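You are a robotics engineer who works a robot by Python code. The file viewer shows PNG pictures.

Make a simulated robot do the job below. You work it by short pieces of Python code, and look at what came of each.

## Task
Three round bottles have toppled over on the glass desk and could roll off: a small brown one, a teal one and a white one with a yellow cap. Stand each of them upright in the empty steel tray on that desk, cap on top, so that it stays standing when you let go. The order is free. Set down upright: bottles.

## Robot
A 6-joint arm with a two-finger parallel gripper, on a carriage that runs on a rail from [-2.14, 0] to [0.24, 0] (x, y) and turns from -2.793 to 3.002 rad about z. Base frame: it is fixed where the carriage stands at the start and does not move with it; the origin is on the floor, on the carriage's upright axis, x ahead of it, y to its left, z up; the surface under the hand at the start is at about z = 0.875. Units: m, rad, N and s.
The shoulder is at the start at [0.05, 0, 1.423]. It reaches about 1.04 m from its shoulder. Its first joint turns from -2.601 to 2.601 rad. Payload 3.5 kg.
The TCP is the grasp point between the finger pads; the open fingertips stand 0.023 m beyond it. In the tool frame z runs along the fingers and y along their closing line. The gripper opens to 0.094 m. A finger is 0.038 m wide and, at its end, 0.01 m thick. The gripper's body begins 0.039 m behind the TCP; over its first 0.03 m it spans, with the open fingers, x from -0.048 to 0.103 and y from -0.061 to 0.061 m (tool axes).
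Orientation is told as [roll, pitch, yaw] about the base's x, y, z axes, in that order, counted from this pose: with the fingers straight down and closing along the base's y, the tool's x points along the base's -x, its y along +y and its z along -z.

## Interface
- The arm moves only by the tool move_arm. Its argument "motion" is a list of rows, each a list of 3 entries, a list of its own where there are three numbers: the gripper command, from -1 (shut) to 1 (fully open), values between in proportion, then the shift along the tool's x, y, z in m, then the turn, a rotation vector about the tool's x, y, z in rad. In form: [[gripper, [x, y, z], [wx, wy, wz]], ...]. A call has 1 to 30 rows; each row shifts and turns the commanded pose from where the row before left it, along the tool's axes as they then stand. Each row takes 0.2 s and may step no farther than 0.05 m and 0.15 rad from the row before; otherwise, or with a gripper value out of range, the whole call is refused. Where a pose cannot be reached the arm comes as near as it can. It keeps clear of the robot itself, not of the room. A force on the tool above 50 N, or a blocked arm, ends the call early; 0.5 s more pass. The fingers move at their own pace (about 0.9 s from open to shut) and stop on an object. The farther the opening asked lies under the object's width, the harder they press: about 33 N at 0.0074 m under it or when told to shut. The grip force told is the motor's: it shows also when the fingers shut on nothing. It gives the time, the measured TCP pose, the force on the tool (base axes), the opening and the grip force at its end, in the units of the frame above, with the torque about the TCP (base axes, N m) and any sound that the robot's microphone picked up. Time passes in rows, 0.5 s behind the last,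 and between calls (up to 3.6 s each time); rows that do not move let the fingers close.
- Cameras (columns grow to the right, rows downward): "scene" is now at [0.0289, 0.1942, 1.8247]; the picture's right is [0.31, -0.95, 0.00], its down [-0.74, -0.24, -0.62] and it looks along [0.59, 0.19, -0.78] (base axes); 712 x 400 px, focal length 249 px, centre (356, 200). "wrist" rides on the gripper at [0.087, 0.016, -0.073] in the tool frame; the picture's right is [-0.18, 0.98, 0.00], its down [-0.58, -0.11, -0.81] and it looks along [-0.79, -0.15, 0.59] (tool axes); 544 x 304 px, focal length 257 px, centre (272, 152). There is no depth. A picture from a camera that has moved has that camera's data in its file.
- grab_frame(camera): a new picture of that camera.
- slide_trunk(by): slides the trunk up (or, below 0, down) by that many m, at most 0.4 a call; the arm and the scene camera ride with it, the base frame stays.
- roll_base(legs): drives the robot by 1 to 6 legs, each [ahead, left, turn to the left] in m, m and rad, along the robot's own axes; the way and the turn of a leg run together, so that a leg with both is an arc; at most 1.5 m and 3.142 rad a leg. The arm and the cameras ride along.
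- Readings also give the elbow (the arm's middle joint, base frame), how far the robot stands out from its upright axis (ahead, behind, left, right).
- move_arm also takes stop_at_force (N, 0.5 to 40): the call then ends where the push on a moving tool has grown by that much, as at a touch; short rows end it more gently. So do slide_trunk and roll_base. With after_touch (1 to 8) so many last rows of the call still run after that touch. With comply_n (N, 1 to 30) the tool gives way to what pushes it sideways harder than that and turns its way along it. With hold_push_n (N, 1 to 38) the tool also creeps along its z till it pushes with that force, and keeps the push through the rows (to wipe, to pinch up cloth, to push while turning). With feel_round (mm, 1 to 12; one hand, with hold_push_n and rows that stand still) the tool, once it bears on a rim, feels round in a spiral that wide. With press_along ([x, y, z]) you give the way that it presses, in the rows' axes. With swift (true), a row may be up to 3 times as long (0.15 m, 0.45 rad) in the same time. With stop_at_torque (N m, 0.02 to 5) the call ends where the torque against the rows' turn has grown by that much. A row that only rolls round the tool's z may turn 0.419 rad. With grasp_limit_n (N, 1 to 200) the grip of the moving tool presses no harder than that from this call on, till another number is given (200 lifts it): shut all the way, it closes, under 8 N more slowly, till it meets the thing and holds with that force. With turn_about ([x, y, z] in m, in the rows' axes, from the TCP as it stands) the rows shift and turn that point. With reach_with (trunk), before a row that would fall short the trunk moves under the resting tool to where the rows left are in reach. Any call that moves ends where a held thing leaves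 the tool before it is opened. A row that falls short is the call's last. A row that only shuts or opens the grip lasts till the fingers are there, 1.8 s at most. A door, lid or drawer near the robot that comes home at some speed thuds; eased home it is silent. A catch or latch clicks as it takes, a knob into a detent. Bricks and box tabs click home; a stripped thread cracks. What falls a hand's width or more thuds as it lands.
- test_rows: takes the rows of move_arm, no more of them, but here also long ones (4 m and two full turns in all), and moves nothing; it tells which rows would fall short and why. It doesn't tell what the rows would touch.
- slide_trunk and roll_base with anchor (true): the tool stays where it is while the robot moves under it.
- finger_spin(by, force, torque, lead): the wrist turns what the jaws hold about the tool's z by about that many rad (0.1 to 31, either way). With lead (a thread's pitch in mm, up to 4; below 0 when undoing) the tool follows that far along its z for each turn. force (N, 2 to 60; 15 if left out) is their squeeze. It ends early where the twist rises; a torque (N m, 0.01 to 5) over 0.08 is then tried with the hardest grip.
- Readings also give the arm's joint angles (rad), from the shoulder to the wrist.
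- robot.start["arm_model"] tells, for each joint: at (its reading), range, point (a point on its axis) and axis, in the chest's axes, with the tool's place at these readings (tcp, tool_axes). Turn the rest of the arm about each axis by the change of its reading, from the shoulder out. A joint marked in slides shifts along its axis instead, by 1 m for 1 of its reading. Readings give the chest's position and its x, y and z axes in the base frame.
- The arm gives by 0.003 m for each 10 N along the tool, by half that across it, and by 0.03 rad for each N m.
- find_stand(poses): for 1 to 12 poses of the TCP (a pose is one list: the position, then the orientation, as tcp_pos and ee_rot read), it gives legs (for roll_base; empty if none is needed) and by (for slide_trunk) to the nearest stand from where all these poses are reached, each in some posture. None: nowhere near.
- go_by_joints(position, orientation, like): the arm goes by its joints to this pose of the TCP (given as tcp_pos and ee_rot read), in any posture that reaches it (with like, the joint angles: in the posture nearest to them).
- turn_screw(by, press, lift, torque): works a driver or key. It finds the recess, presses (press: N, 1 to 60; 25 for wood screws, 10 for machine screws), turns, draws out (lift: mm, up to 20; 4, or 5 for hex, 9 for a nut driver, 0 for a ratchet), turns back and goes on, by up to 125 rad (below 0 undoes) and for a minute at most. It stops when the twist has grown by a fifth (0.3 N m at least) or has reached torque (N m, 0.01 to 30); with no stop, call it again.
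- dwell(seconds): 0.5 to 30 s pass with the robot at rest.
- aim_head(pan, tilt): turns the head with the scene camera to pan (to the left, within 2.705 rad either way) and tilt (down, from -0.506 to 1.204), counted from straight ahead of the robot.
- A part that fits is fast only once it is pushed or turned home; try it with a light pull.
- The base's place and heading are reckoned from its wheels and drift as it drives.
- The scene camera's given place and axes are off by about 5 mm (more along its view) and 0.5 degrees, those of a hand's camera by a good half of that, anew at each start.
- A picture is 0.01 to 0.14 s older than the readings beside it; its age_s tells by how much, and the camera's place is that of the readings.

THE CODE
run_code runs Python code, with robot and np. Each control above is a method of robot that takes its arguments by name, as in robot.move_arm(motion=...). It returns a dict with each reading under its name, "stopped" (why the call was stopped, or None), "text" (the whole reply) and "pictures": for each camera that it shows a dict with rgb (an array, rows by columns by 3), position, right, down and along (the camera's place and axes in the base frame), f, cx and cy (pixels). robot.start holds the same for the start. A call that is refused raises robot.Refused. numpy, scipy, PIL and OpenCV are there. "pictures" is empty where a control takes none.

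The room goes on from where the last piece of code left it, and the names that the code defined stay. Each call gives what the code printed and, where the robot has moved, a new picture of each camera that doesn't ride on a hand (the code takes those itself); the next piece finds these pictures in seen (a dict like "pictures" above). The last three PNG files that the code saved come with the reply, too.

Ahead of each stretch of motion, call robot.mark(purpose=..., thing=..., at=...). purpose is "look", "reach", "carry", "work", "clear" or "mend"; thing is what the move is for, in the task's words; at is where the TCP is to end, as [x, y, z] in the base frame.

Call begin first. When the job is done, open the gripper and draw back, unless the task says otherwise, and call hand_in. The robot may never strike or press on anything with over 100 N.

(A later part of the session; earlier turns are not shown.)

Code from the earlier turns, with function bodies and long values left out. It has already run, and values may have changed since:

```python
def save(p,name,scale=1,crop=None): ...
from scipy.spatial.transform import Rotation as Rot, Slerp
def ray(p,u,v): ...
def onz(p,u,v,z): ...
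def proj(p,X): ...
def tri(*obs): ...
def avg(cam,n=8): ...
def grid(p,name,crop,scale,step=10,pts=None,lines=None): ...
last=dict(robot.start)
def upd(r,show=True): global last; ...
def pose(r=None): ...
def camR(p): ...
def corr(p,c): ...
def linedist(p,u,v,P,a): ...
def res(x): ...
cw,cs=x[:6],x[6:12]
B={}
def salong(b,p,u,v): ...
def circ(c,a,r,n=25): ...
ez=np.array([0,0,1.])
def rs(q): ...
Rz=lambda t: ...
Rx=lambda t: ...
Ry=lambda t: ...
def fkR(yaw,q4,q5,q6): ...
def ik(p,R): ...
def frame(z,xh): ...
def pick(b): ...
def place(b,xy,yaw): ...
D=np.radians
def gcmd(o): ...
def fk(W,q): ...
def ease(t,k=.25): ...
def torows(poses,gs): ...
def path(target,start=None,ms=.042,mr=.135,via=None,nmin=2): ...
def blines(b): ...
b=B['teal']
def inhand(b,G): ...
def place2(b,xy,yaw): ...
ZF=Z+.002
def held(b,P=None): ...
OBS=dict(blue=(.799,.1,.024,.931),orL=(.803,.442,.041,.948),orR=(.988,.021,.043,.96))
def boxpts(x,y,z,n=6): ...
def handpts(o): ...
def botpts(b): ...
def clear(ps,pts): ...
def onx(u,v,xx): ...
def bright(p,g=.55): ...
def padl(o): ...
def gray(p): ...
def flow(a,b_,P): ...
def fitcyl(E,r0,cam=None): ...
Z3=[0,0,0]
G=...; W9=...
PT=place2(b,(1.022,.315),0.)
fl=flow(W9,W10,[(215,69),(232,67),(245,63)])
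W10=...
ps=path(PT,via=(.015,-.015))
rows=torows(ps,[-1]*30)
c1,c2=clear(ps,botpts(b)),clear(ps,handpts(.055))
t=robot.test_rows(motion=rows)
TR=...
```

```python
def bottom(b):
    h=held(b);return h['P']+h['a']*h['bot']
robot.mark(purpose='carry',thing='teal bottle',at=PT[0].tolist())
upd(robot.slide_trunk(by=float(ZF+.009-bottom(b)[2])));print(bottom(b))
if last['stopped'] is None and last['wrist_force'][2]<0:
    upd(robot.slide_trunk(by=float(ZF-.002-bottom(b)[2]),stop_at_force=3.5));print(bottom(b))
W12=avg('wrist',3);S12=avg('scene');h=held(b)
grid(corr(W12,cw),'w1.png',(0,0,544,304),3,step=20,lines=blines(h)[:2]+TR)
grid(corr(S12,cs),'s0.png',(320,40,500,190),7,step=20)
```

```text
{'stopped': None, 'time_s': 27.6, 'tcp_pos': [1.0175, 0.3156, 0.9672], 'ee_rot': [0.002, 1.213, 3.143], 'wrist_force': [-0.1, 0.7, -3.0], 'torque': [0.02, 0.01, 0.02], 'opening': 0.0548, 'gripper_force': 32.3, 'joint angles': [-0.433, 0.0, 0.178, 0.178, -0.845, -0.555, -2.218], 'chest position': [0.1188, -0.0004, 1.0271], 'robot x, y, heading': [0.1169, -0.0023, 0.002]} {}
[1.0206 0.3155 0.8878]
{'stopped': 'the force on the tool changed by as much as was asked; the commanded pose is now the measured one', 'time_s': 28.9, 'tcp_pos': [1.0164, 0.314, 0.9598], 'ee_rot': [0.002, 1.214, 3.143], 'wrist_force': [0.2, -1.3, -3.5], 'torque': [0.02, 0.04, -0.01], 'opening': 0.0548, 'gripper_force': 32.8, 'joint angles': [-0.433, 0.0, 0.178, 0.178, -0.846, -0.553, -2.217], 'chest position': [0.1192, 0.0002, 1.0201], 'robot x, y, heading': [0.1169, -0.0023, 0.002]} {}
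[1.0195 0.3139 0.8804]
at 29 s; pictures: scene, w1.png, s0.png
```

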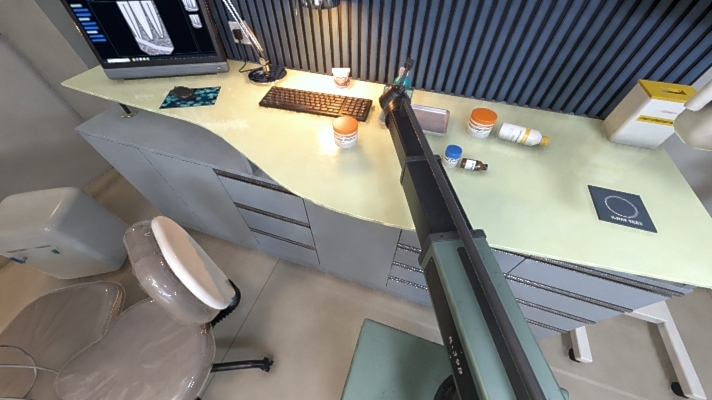

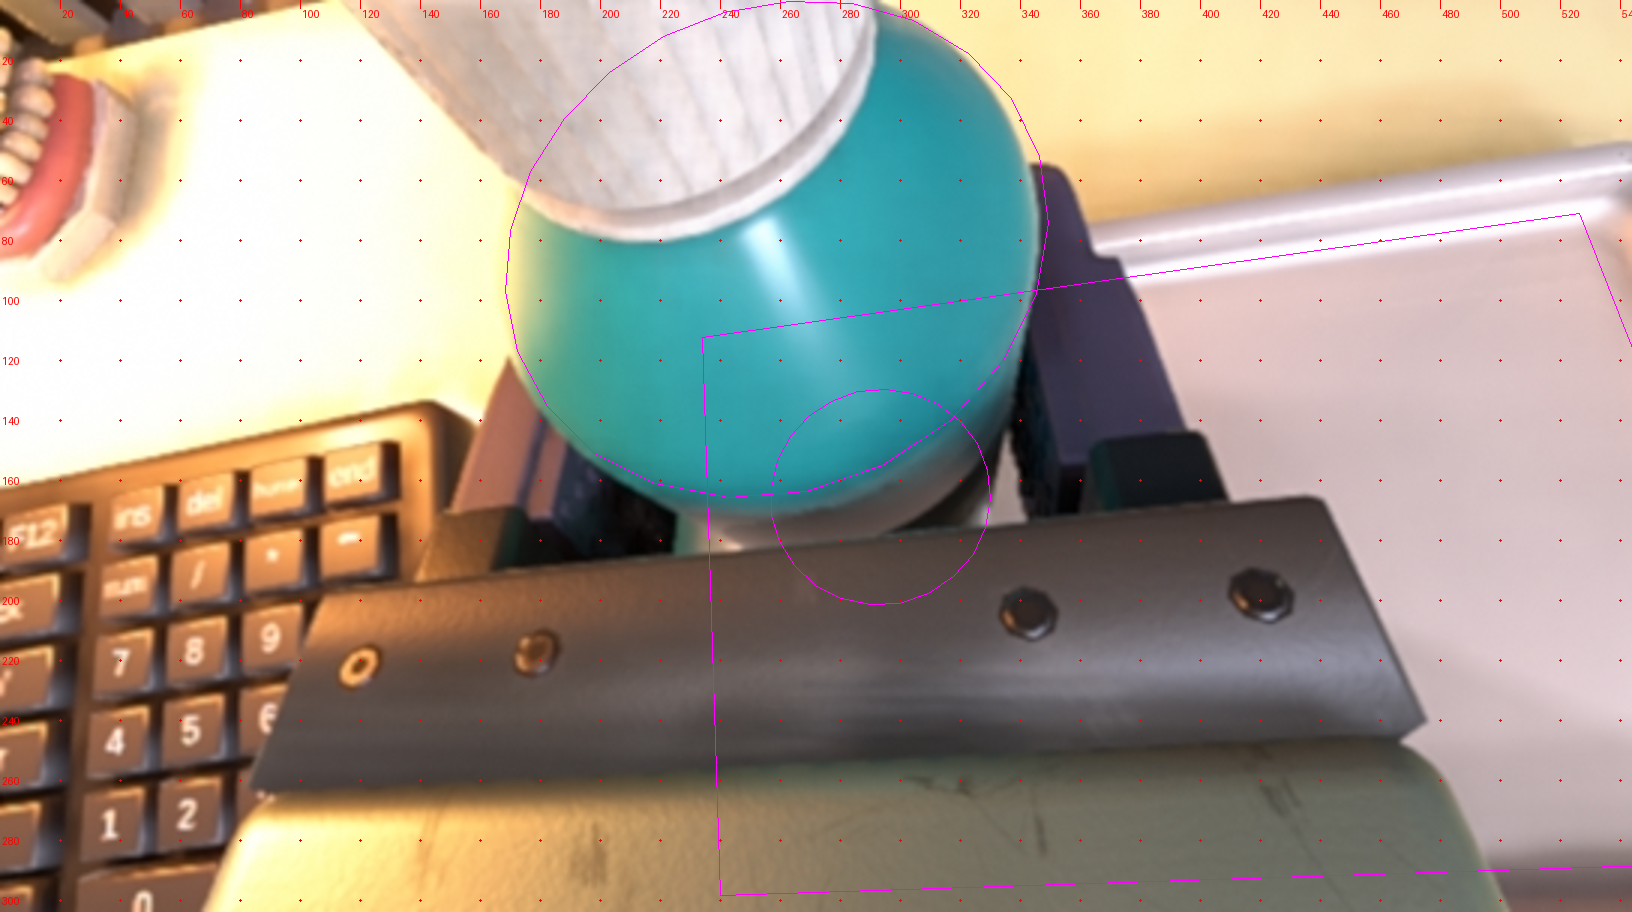

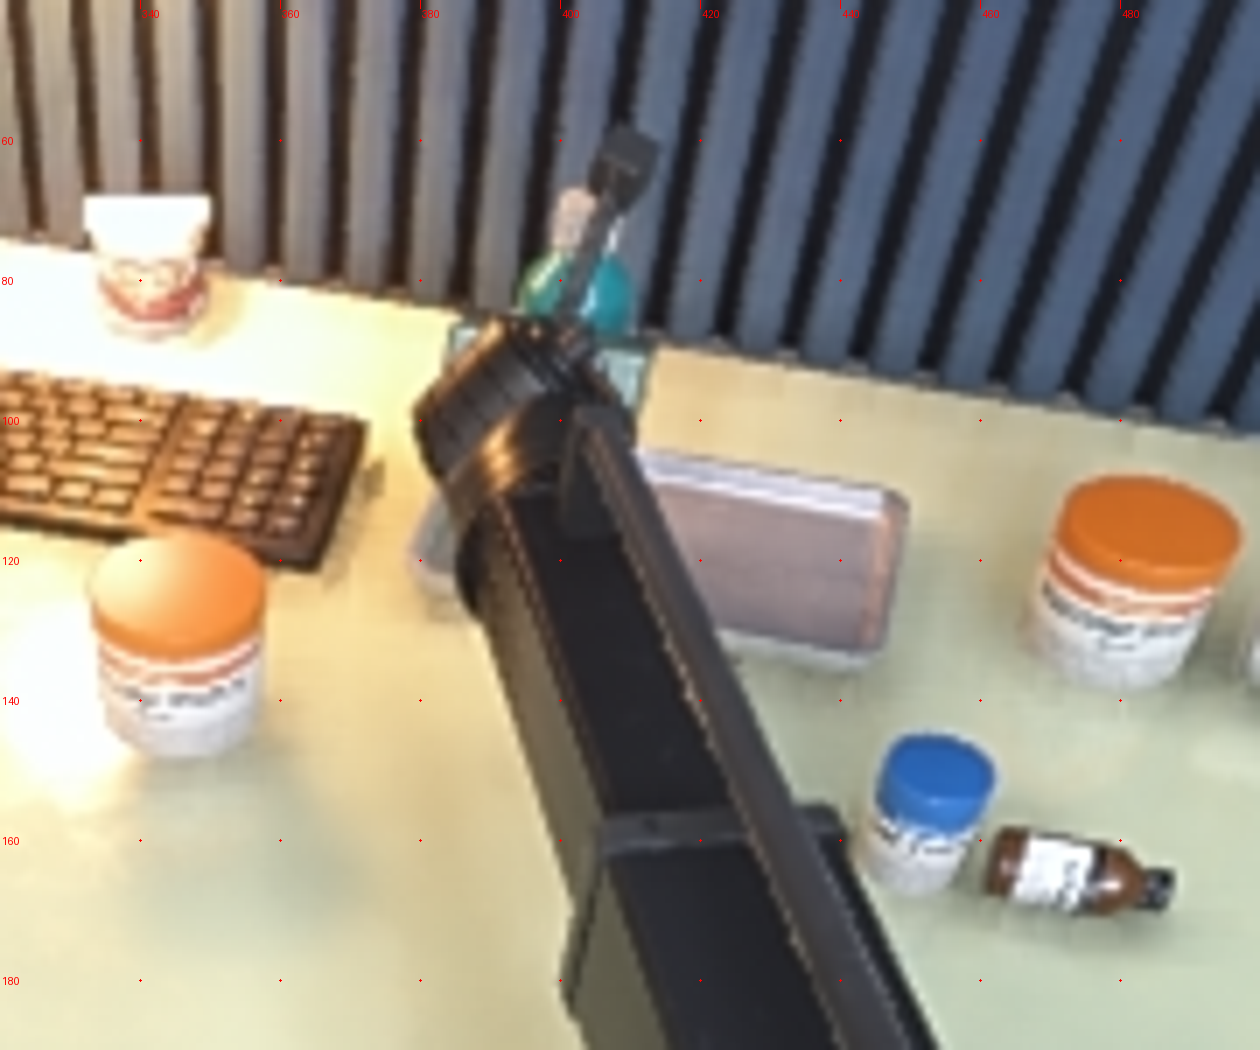

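```python
print(last['text'])
robot.mark(purpose='carry',thing='teal bottle',at=[1.017,0.314,0.958])
upd(robot.slide_trunk(by=-0.0015));print(bottom(b))
```

```text
time_s: 28.9
tcp_pos: [1.0164, 0.314, 0.9598]
ee_rot: [0.002, 1.214, 3.143]
wrist_force: [0.2, -1.3, -3.5]
torque: [0.02, 0.04, -0.01]
opening: 0.0548
gripper_force: 32.8
joint angles: [-0.433, 0.0, 0.178, 0.178, -0.846, -0.553, -2.217]
elbow: [0.7659, 0.2727, 1.0225]
trunk travel left (down, up): [-0.544, 0.426]
robot x, y, heading: [0.1169, -0.0023, 0.002]
stands out: [0.925, 2.47, 0.369, 0.219]
chest position: [0.1192, 0.0002, 1.0201]
chest axes: [[1.0, -0.0024, 0.0], [0.0024, 1.0, 0.0], [0.0, 0.0, 1.0]]
head pan, tilt: [0.316, 0.899]
stopped: the force on the tool changed by as much as was asked; the commanded pose is now the measured one
{'stopped': None, 'time_s': 29.4, 'tcp_pos': [1.0175, 0.3153, 0.9604], 'ee_rot': [0.001, 1.217, -3.141], 'wrist_force': [0.8, 0.1, 5.8], 'torque': [0.04, -0.02, -0.02], 'opening': 0.0548, 'gripper_force': 32.6, 'joint angles': [-0.433, 0.0, 0.178, 0.178, -0.848, -0.553, -2.215], 'chest position': [0.1193, -0.0008, 1.0186], 'robot x, y, heading': [0.1169, -0.0023, 0.002]} {}
[1.0209 0.3153 0.881 ]
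at 29 s; pictures: scene
```

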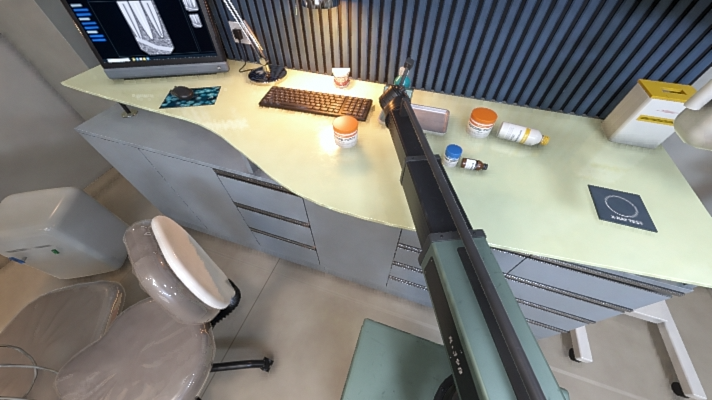

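```python
def linrows(dw,g,n):
    R=pose()[1];ts=np.diff(ease(np.linspace(0,1,n+1)))
    return [[g,(R.T@np.array(dw)*t).tolist(),Z3] for t in ts]
tb=bottom(b);OBS['teal']=(tb[0],tb[1],.0275,1.047)
p=pose()[0]
robot.mark(purpose='clear',thing='teal bottle',at=(p+[-.03,0,.145]).tolist())
g=gcmd(.08)
upd(robot.move_arm(motion=[[g,Z3,Z3]]+linrows([-.03,0,0],g,3)))
if last['stopped'] is None and last['opening']>.075:
    upd(robot.slide_trunk(by=0.145))
W13=avg('wrist',3);S13=avg('scene')
grid(corr(W13,cw),'w1.png',(0,0,544,304),3,step=20,lines=blines(h)+TR)
b=B['brown']
grid(corr(S12,cs),'s0.png',(420,90,600,200),8,step=20,lines=blines(b)+blines(B['white']))
```

```text
{'stopped': None, 'time_s': 31.6, 'tcp_pos': [0.9883, 0.316, 0.959], 'ee_rot': [0.003, 1.215, 3.141], 'wrist_force': [0.5, -0.3, 0.1], 'torque': [0.02, -0.01, 0.0], 'opening': 0.0797, 'gripper_force': 0.1, 'joint angles': [-0.45, 0.0, 0.164, 0.164, -0.866, -0.565, -2.194], 'chest position': [0.1198, -0.0007, 1.0186], 'robot x, y, heading': [0.1169, -0.0023, 0.002]} {"joints allow a turn about the tool's z of": [5.061, -0.698]}
{'stopped': None, 'time_s': 33.7, 'tcp_pos': [0.9875, 0.3157, 1.1038], 'ee_rot': [0.003, 1.217, 3.141], 'wrist_force': [0.0, 0.3, 0.2], 'torque': [0.01, 0.0, 0.03], 'opening': 0.0797, 'gripper_force': 0.1, 'joint angles': [-0.45, 0.0, 0.164, 0.164, -0.871, -0.564, -2.19], 'chest position': [0.1197, -0.0005, 1.1636], 'robot x, y, heading': [0.1169, -0.0023, 0.002]} {}
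at 34 s; pictures: scene, w1.png, s0.png
```

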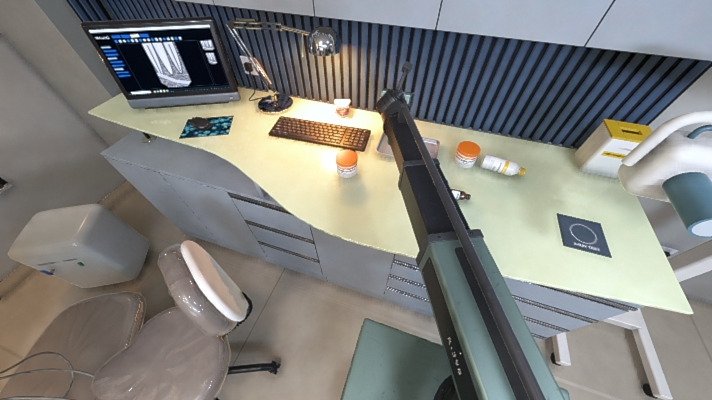

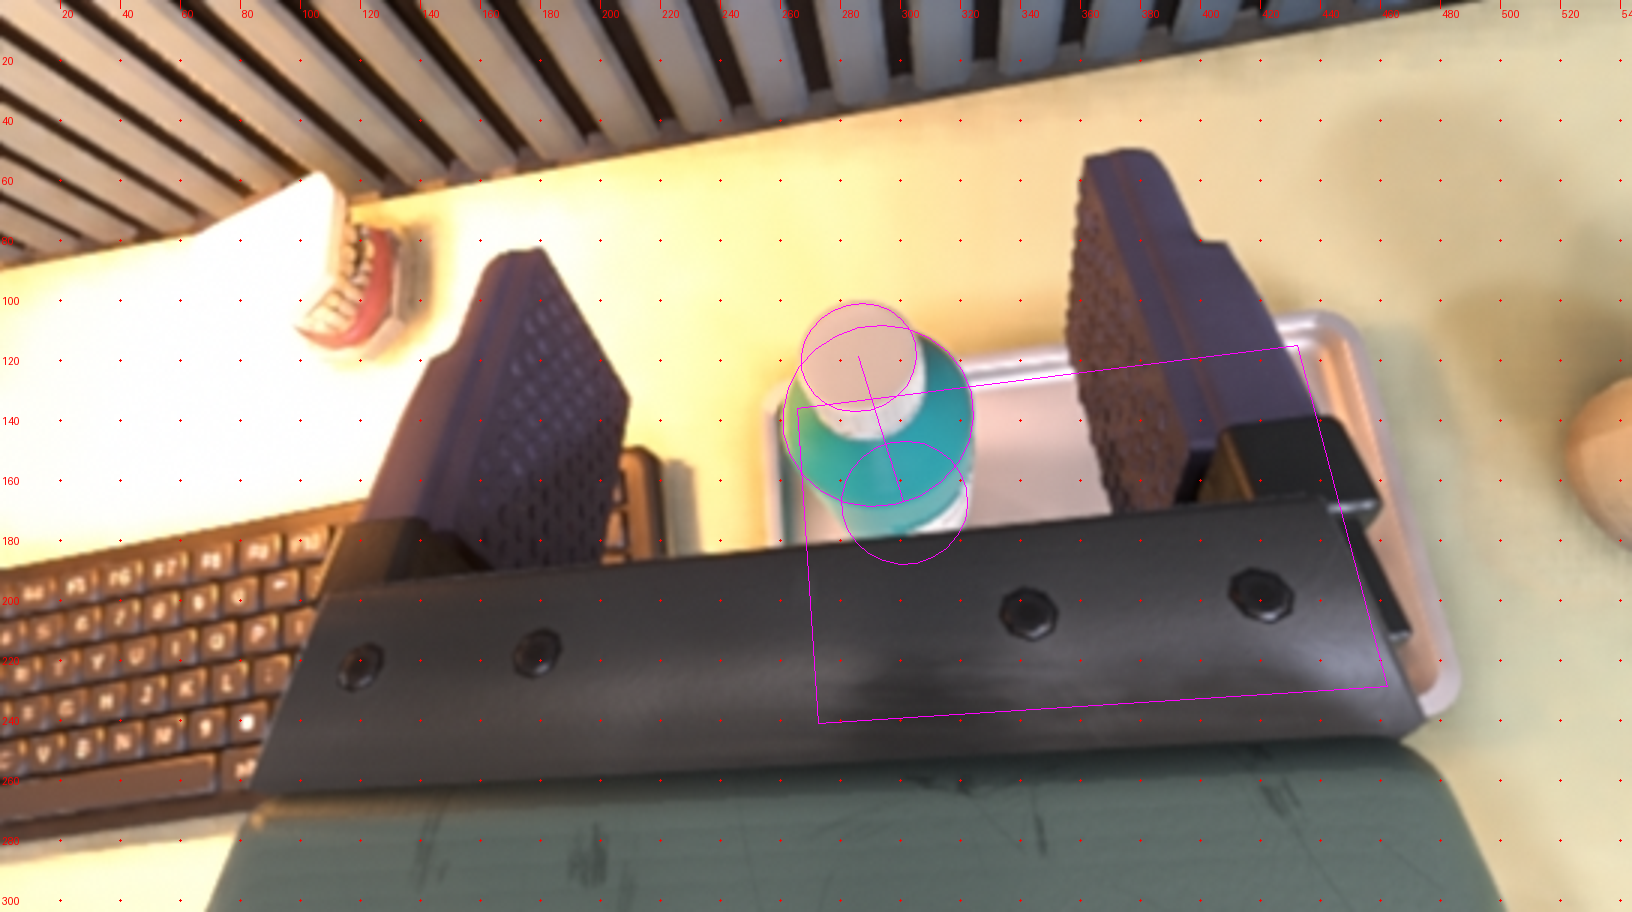

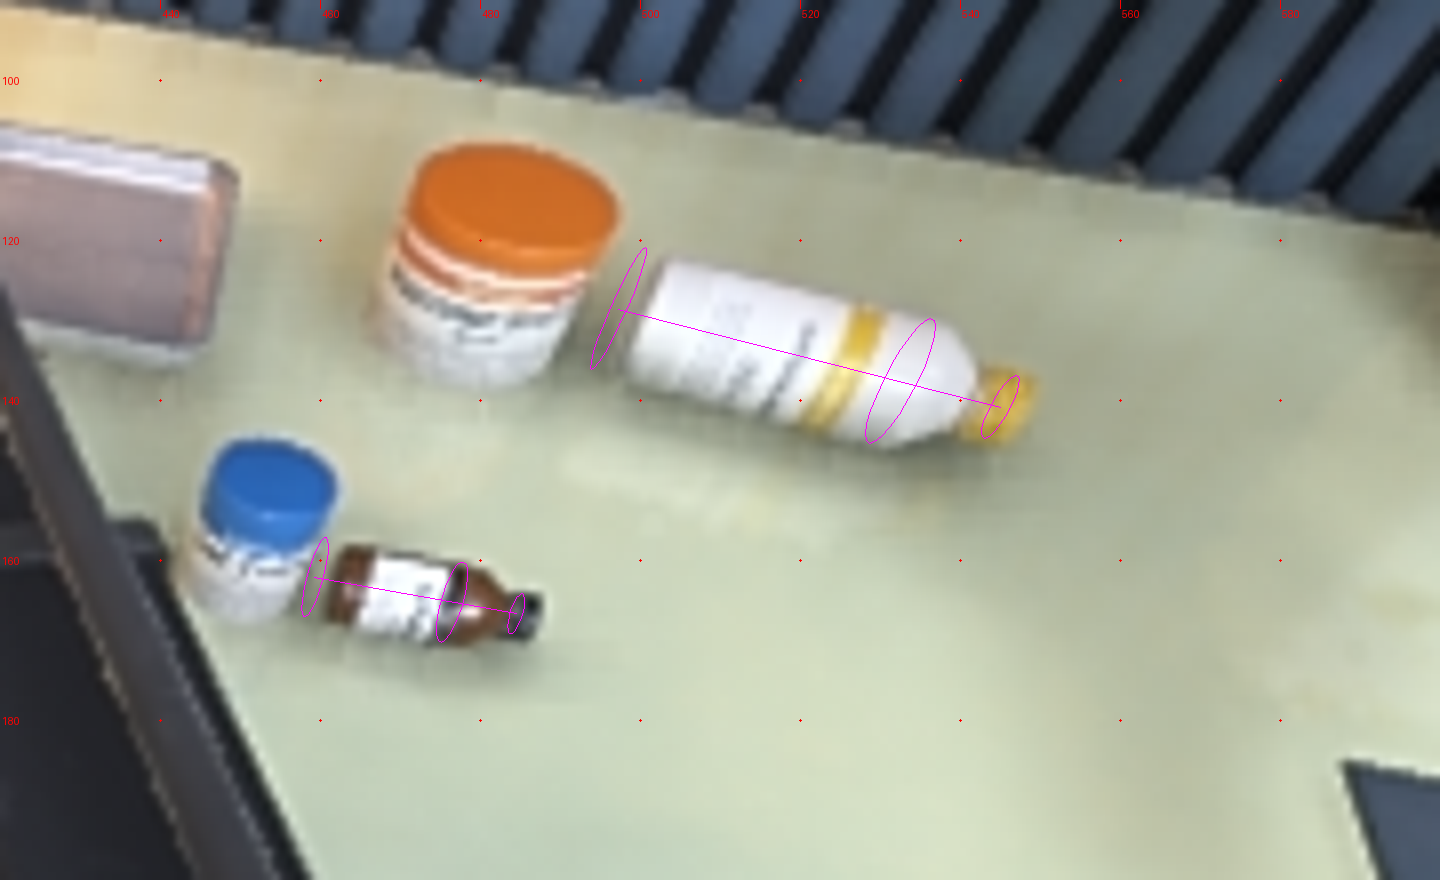

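```python
ZF=0.8795
b=B['brown'];b.update(al=D(27),g=.039,h=.0317);T=pick(b)
ps=path(T,via=(-.02,0));n=len(ps)-1
rows=torows(ps,[gcmd(.08)]*4+[gcmd(.06)]*30)
c2=clear(ps,handpts(.08));print(n,c2,clear([T],handpts(.06)))
t=robot.test_rows(motion=rows);print(t['text'])
if 'every row' in t['text'] and min(c2.values())>.02:
    robot.mark(purpose='reach',thing='small brown bottle',at=T[0].tolist())
    upd(robot.move_arm(motion=rows));print(ps[-1][0],Rot.from_matrix(pose()[1]@T[1].T).as_rotvec())
    W14=avg('wrist',4);S14=avg('scene')
    grid(corr(W14,cw),'w0.png',(0,0,544,304),3,step=20,lines=blines(b)+[circ((.799,.1,.930),ez,.0225)])
    grid(corr(S14,cs),'s0.png',(320,80,560,240),6,step=20)
```

```text
23 {'desk': 0.086, 'blue': 0.03, 'orL': 0.159, 'orR': 0.073, 'teal': 0.016, 'rim': 0.097} {'desk': 0.003, 'blue': 0.028, 'orL': 0.346, 'orR': 0.102, 'teal': 0.29, 'rim': 0.079}
every row is in reach
at 34 s; pictures: scene
```

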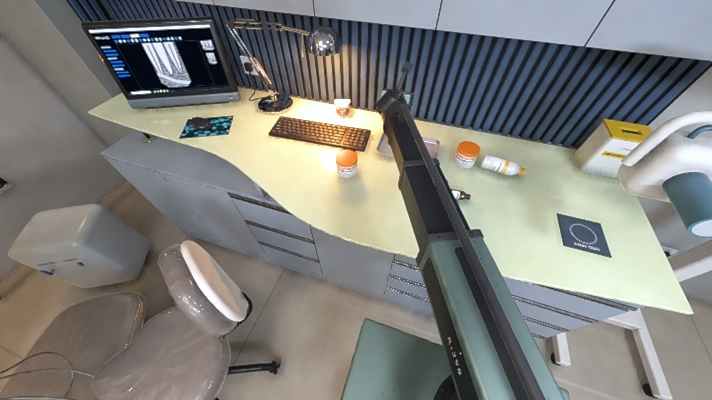

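```python
ps=path(T,via=(-.05,0));n=len(ps)-1
rows=torows(ps,[gcmd(.06)]*30)
c2=clear(ps,handpts(.08));print(n,c2)
t=robot.test_rows(motion=rows);print(t['text'])
if 'every row' in t['text'] and min(c2.values())>.019:
    robot.mark(purpose='reach',thing='small brown bottle',at=T[0].tolist())
    upd(robot.move_arm(motion=rows));print(ps[-1][0],Rot.from_matrix(pose()[1]@T[1].T).as_rotvec())
    W14=avg('wrist',4);S14=avg('scene')
    grid(corr(W14,cw),'w0.png',(0,0,544,304),3,step=20,lines=blines(b)+[circ((.799,.1,.930),ez,.0225)])
    grid(corr(S14,cs),'s0.png',(320,80,560,240),6,step=20)
```

```text
23 {'desk': 0.086, 'blue': 0.031, 'orL': 0.159, 'orR': 0.095, 'teal': 0.022, 'rim': 0.107}
every row is in reach
{'stopped': None, 'time_s': 35.5, 'tcp_pos': [0.9207, 0.2158, 1.0604], 'ee_rot': [-0.395, 0.861, 2.498], 'wrist_force': [0.3, -1.3, -0.4], 'torque': [0.01, -0.03, -0.03], 'opening': 0.0601, 'gripper_force': 0.1, 'joint angles': [-0.365, 0.0, 0.129, 0.129, -0.571, -0.796, -2.08], 'chest position': [0.1197, -0.0005, 1.1641], 'robot x, y, heading': [0.1169, -0.0023, 0.002]} {'out of reach, approached as far as the arm can': "row 7 (row 7: the arm can't take that pose from this posture; short by 0.01 m and 0.052 rad)", "joints allow a turn about the tool's z of": [5.061, -0.873]}
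[0.7965 0.0268 1.0101] [-1.0002 -1.0174  0.8155]
at 35 s; pictures: scene, w0.png, s0.png
```

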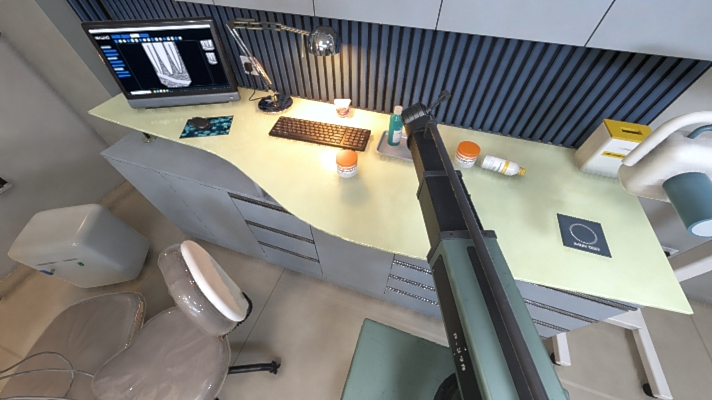

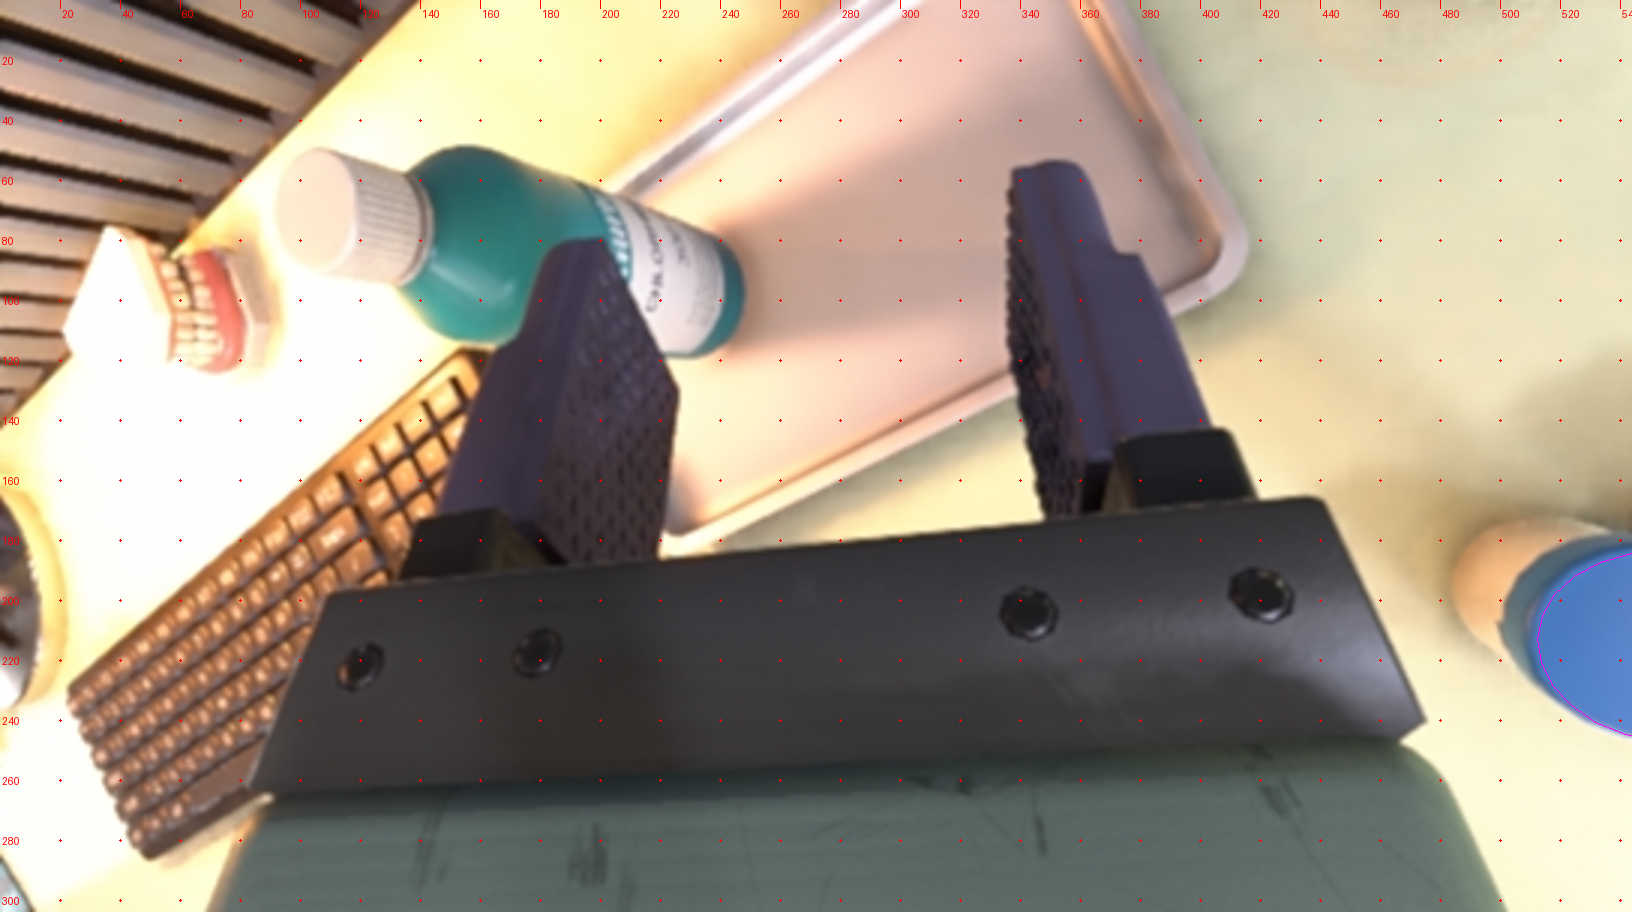

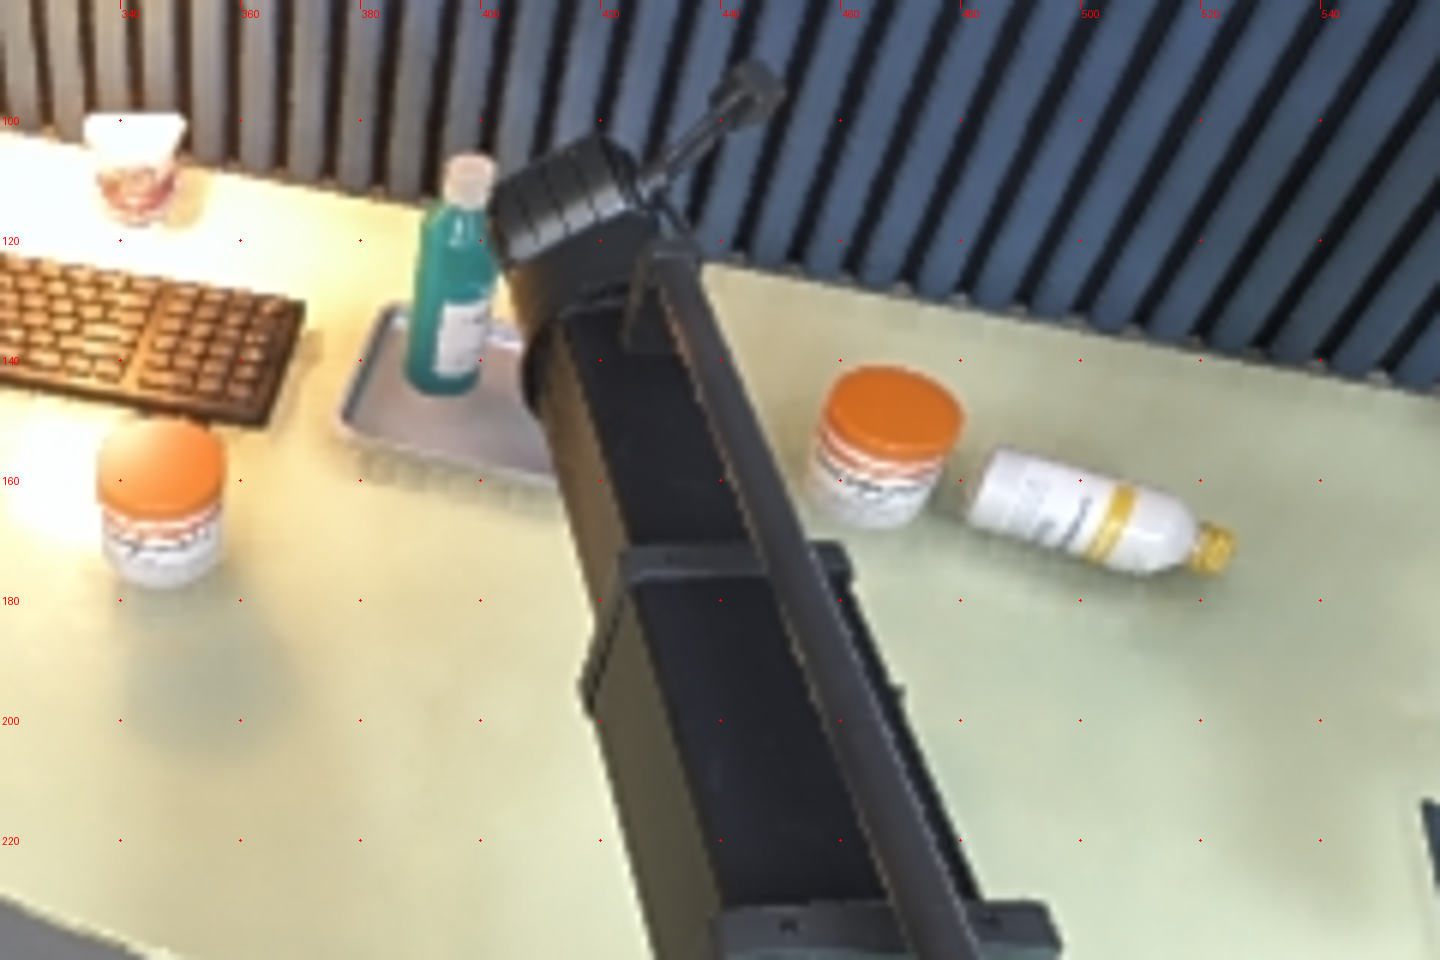

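```python
print(last['text'])
p,R=pose()
for i in (6,7): print(ps[i][0]-p,Rot.from_matrix(ps[i][1]@R.T).as_rotvec(),ik(*ps[i]))
print(ik(p,R))
for dz in (-.03,-.01,-.005,-.002,0,.002,.005,.01,.03):
    print(dz,robot.test_rows(motion=[[gcmd(.06),(R.T@np.array([0,0,dz])).tolist(),Z3]])['text'][:170])
```

```text
time_s: 35.5
tcp_pos: [0.9207, 0.2158, 1.0604]
ee_rot: [-0.395, 0.861, 2.498]
wrist_force: [0.3, -1.3, -0.4]
torque: [0.01, -0.03, -0.03]
opening: 0.0601
gripper_force: 0.1
joint angles: [-0.365, 0.0, 0.129, 0.129, -0.571, -0.796, -2.08]
elbow: [0.6897, 0.1976, 1.164]
out of reach, approached as far as the arm can: row 7 (row 7: the arm can't take that pose from this posture; short by 0.01 m and 0.052 rad)
joints allow a turn about the tool's z of: [5.061, -0.873]
trunk travel left (down, up): [-0.689, 0.281]
robot x, y, heading: [0.1169, -0.0023, 0.002]
stands out: [0.842, 2.47, 0.291, 0.219]
chest position: [0.1197, -0.0005, 1.1641]
chest axes: [[1.0, -0.0024, -0.0001], [0.0024, 1.0, 0.0], [0.0001, 0.0, 1.0]]
head pan, tilt: [0.316, 0.899]
[0.0127 0.0159 0.0071] [-0.0571 -0.0471  0.0503] {'W': array([0.7918, 0.2497, 1.1634]), 'yaw': np.float64(0.38165433025085677), 'rad': np.float64(0.6705077128265808), 'q': array([-0.6272, -0.7591, -2.0989])}
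[-0.0043 -0.0081 -0.0043] [ 0.0203  0.0255 -0.0264] {'W': array([0.7835, 0.2284, 1.1634]), 'yaw': np.float64(0.356152502699269), 'rad': np.float64(0.6551458978501153), 'q': array([-0.5497, -0.8206, -2.0695])}
{'W': array([0.7847, 0.2351, 1.1639]), 'yaw': np.float64(0.3650662207040382), 'rad': np.float64(0.6585562391668757), 'q': array([-0.572 , -0.7972, -2.0778])}
-0.03 would fall short: row 1 (row 1: the arm can't take that pose from this posture; short by 0.03 m and 0.0 rad; no clear posture reaches the last pose from here; with reach_
-0.01 would fall short: row 1 (row 1: the arm can't take that pose from this posture; short by 0.01 m and 0.0 rad; no clear posture reaches the last pose from here; it does wit
-0.005 would fall short: row 1 (row 1: the arm can't take that pose from this posture; short by 0.005 m and 0.0 rad; no clear posture reaches the last pose from here; it does wi
-0.002 every row is in reach
0 every row is in reach
0.002 every row is in reach
0.005 would fall short: row 1 (row 1: the arm can't take that pose from this posture; short by 0.004 m and 0.0 rad; no clear posture reaches the last pose from here; with reach
0.01 would fall short: row 1 (row 1: the arm can't take that pose from this posture; short by 0.009 m and 0.0 rad; no clear posture reaches the last pose from here; with reach
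0.03 would fall short: row 1 (row 1: the arm can't take that pose from this posture; short by 0.029 m and 0.0 rad; no clear posture reaches the last pose from here; with reach
at 35 s; pictures: scene
```

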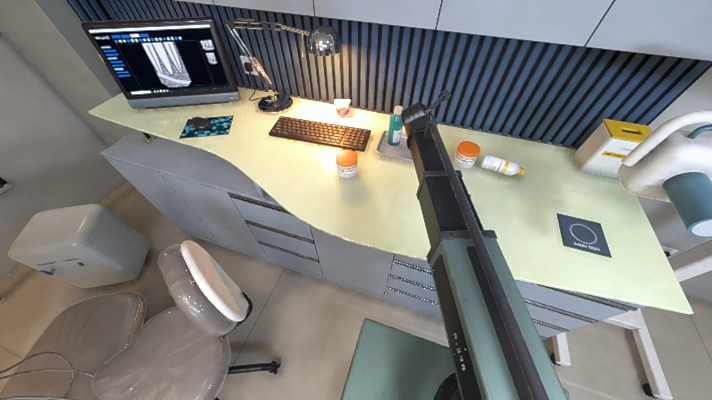

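```python
import time
def ok(rows): return 'every row' in robot.test_rows(motion=rows)['text']
def zoff(pre,R):
    e=[]
    for s in (1,-1):
        lo,hi=0,.008
        for i in range(5):
            m=(lo+hi)/2
            if ok(pre+[[0,(R.T@np.array([0,0,s*m])).tolist(),Z3]]): lo=m
            else: hi=m
        e.append(s*(lo+hi)/2)
    return (e[0]+e[1])/2,e
def trim(ps):
    z0,e0=zoff([],ps[0][1]);z1,e1=zoff(torows(ps,[0]*30),ps[-1][1]);print('zoff',e0,e1)
    s=np.r_[0,np.cumsum([np.linalg.norm(a[0]-c[0]) for a,c in zip(ps[1:],ps[:-1])])];s/=s[-1]
    return [ps[0]]+[(p+ez*(z0+(z1-z0)*t),R) for (p,R),t in zip(ps[1:],s[1:])]
t0=time.time()
ps=trim(path(T,via=(-.015,0),mr=.125));n=len(ps)-1;print(time.time()-t0)
rows=torows(ps,[gcmd(.06)]*30)
c2=clear(ps,handpts(.06));print(n,c2)
if ok(rows) and min(c2.values())>.019:
    robot.mark(purpose='reach',thing='small brown bottle',at=T[0].tolist())
    upd(robot.move_arm(motion=rows));print(ps[-1][0],Rot.from_matrix(pose()[1]@T[1].T).as_rotvec())
    W14=avg('wrist',4);S14=avg('scene')
    grid(corr(W14,cw),'w0.png',(0,0,544,304),3,step=20,lines=blines(b)+[circ((.799,.1,.930),ez,.0225)])
    grid(corr(S14,cs),'s0.png',(360,80,620,240),6,step=20)
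```

```text
zoff [0.003875, -0.0026249999999999997] [0.000125, -0.000125]
5.847058296203613
19 {'desk': 0.089, 'blue': 0.034, 'orL': 0.177, 'orR': 0.088, 'teal': 0.069, 'rim': 0.104}
at 35 s; pictures: scene
```

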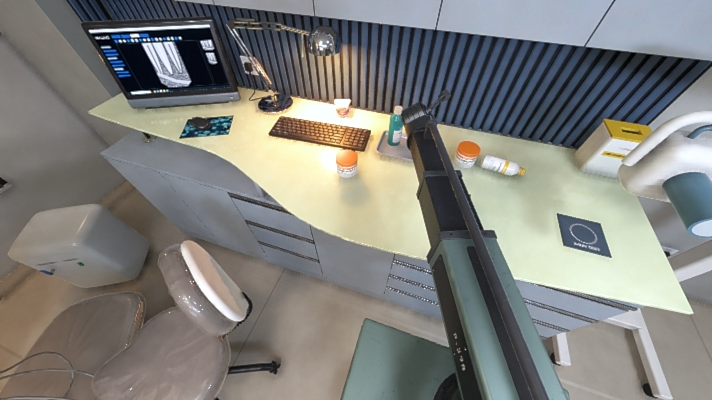

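```python
print(robot.test_rows(motion=rows)['text'])
st=fk(np.array([0.7835,0.2284,1.1634]),np.array([-0.5497,-0.8206,-2.0695]))
ps2=path(T,start=st,via=(-.015,0),mr=.125)
print(robot.test_rows(motion=torows(ps2,[0]*30))['text'])
for nm,R in (('meas',pose()[1]),('row7',st[1])):
    for d in ([.15,0,0],[-.15,0,0],[0,.3,0],[0,-.3,0]):
        print(nm,d,robot.test_rows(motion=[[0,(R.T@(np.array(d)+ez*.03)).tolist(),Z3]])['text'][70:115])
```

```text
would fall short: row 5, 9, 10, 11, 12, 13, 14, 15, 16, 17, 18 (row 5: the arm can't take that pose from this posture; short by 0.012 m and 0.052 rad; another posture of the arm reaches the last pose; with reach_with the robot looks for a place from which the rows are in reach)
would fall short: row 13, 15, 16, 18 (row 13: the arm can't take that pose from this posture; short by 0.006 m and 0.052 rad; no clear posture reaches the last pose from here; it does with the tool turned by [-0.017, 0.244, 0.105] rad about the base axes; with reach_with the robot looks for a place from which the rows are in reach)
meas [0.15, 0, 0]  posture; short by 0.144 m and 0.0 rad; no cl
meas [-0.15, 0, 0]  posture; short by 0.144 m and 0.0 rad; no cl
meas [0, 0.3, 0]  posture; short by 0.269 m and 0.0 rad; no cl
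meas [0, -0.3, 0]  posture; short by 0.28 m and 0.0 rad; no cle
row7 [0.15, 0, 0]  posture; short by 0.144 m and 0.0 rad; no cl
row7 [-0.15, 0, 0]  posture; short by 0.142 m and 0.0 rad; no cl
row7 [0, 0.3, 0]  posture; short by 0.269 m and 0.0 rad; no cl
row7 [0, -0.3, 0]  posture; short by 0.28 m and 0.0 rad; no cle
at 35 s; pictures: scene
```

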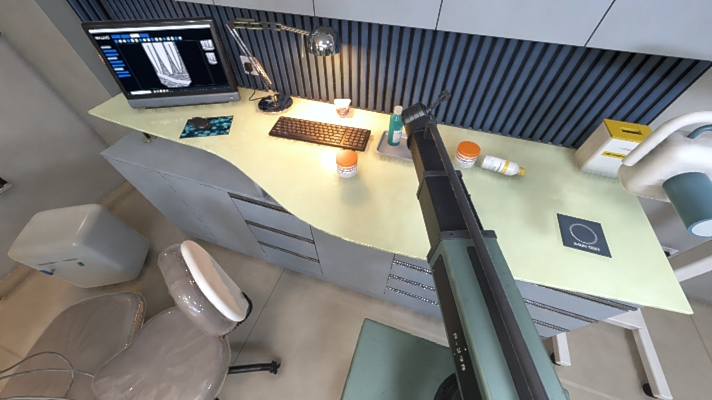

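```python
p,R=pose()
dzs=np.arange(-5,5.1,1)*1e-3
for d in ([.05,0,0],[-.15,0,0],[0,.15,0],[0,-.15,0]):
    print(d,''.join('O' if ok([[0,(R.T@(np.array(d)+ez*dz)).tolist(),Z3]]) else '.' for dz in dzs))
base=path(T,via=(-.015,0),mr=.125)
for dz in dzs:
    pp=[base[0]]+[(a+ez*dz,c) for a,c in base[1:]]
    print(dz,robot.test_rows(motion=torows(pp,[0]*30))['text'].split('(')[0])
```

```text
[0.05, 0, 0] ...OOOOOO..
[-0.15, 0, 0] .....OOOOOO
[0, 0.15, 0] ......OOOOO
[0, -0.15, 0] ....OOOOOO.
-0.005 would fall short: row 1 
-0.004 would fall short: row 1 
-0.003 would fall short: row 1 
-0.002 would fall short: row 2, 12, 13, 14, 15, 16, 17 
-0.001 would fall short: row 3, 11, 13, 14, 15, 16, 17 
0.0 would fall short: row 5, 8, 10, 12, 13, 14, 15, 16, 17 
0.001 every row is in reach
0.002 every row is in reach
0.003 would fall short: row 15, 18 
0.004 every row is in reach
0.005 would fall short: row 1
at 35 s; pictures: scene
```

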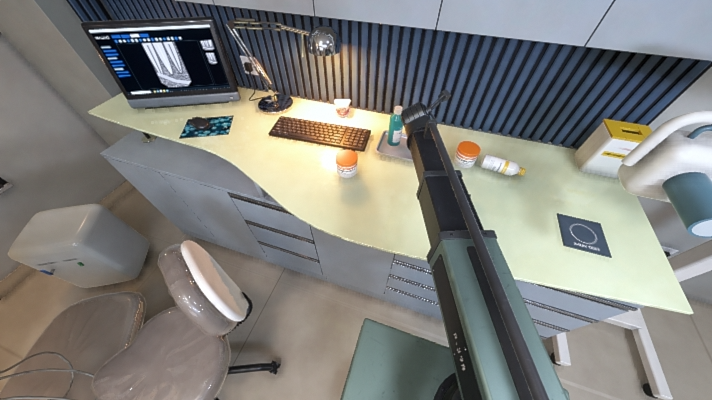

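```python
def trim(ps):
    z0,e0=zoff([],ps[0][1])
    s=np.r_[0,np.cumsum([np.linalg.norm(a[0]-c[0]) for a,c in zip(ps[1:],ps[:-1])])];s/=s[-1]
    mk=lambda z1,zm=0:[ps[0]]+[(p+ez*(z0+(z1-z0)*t+zm*4*t*(1-t)),R) for (p,R),t in zip(ps[1:],s[1:])]
    zs=np.arange(-7,8.1,1)*1e-3;good=np.array([ok(torows(mk(z),[0]*30)) for z in zs])
    z1=float(np.median(zs[good])) if good.any() else 0
    zm_=np.arange(-4,4.1,1)*1e-3;gm=np.array([ok(torows(mk(z1,z),[0]*30)) for z in zm_])
    zm=float(np.median(zm_[gm])) if gm.any() else 0
    print('trim',z0,z1,zm,''.join('O' if g else '.' for g in good),''.join('O' if g else '.' for g in gm))
    return mk(z1,zm)
ps=trim(base);rows=torows(ps,[gcmd(.06)]*30)
c2=clear(ps,handpts(.06));print(len(rows),c2)
if ok(rows) and min(c2.values())>.019:
    robot.mark(purpose='reach',thing='small brown bottle',at=T[0].tolist())
    upd(robot.move_arm(motion=rows));print(ps[-1][0],Rot.from_matrix(pose()[1]@T[1].T).as_rotvec())
    W14=avg('wrist',4);S14=avg('scene')
    grid(corr(W14,cw),'w0.png',(0,0,544,304),3,step=20,lines=blines(b)+[circ((.799,.1,.930),ez,.0225)])
    grid(corr(S14,cs),'s0.png',(360,80,620,240),6,step=20)
```

```text
trim 0.0006250000000000001 0.0015 0.002 ........OO...... ....OOOOO
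19 {'desk': 0.092, 'blue': 0.037, 'orL': 0.177, 'orR': 0.089, 'teal': 0.069, 'rim': 0.106}
{'stopped': None, 'time_s': 39.4, 'tcp_pos': [0.7982, 0.0259, 1.0094], 'ee_rot': [-0.001, -0.461, 1.618], 'wrist_force': [-0.4, 0.2, 0.4], 'torque': [-0.01, 0.03, 0.01], 'opening': 0.0601, 'gripper_force': 0.0, 'joint angles': [0.077, 0.0, 0.117, 0.117, 0.461, -1.623, -1.682], 'chest position': [0.1191, -0.0009, 1.1623], 'robot x, y, heading': [0.1169, -0.0023, 0.002]} {"joints allow a turn about the tool's z of": [4.538, -1.222]}
[0.7965 0.0268 1.0121] [-0.0102 -0.0014  0.0014]
at 39 s; pictures: scene, w0.png, s0.png
```

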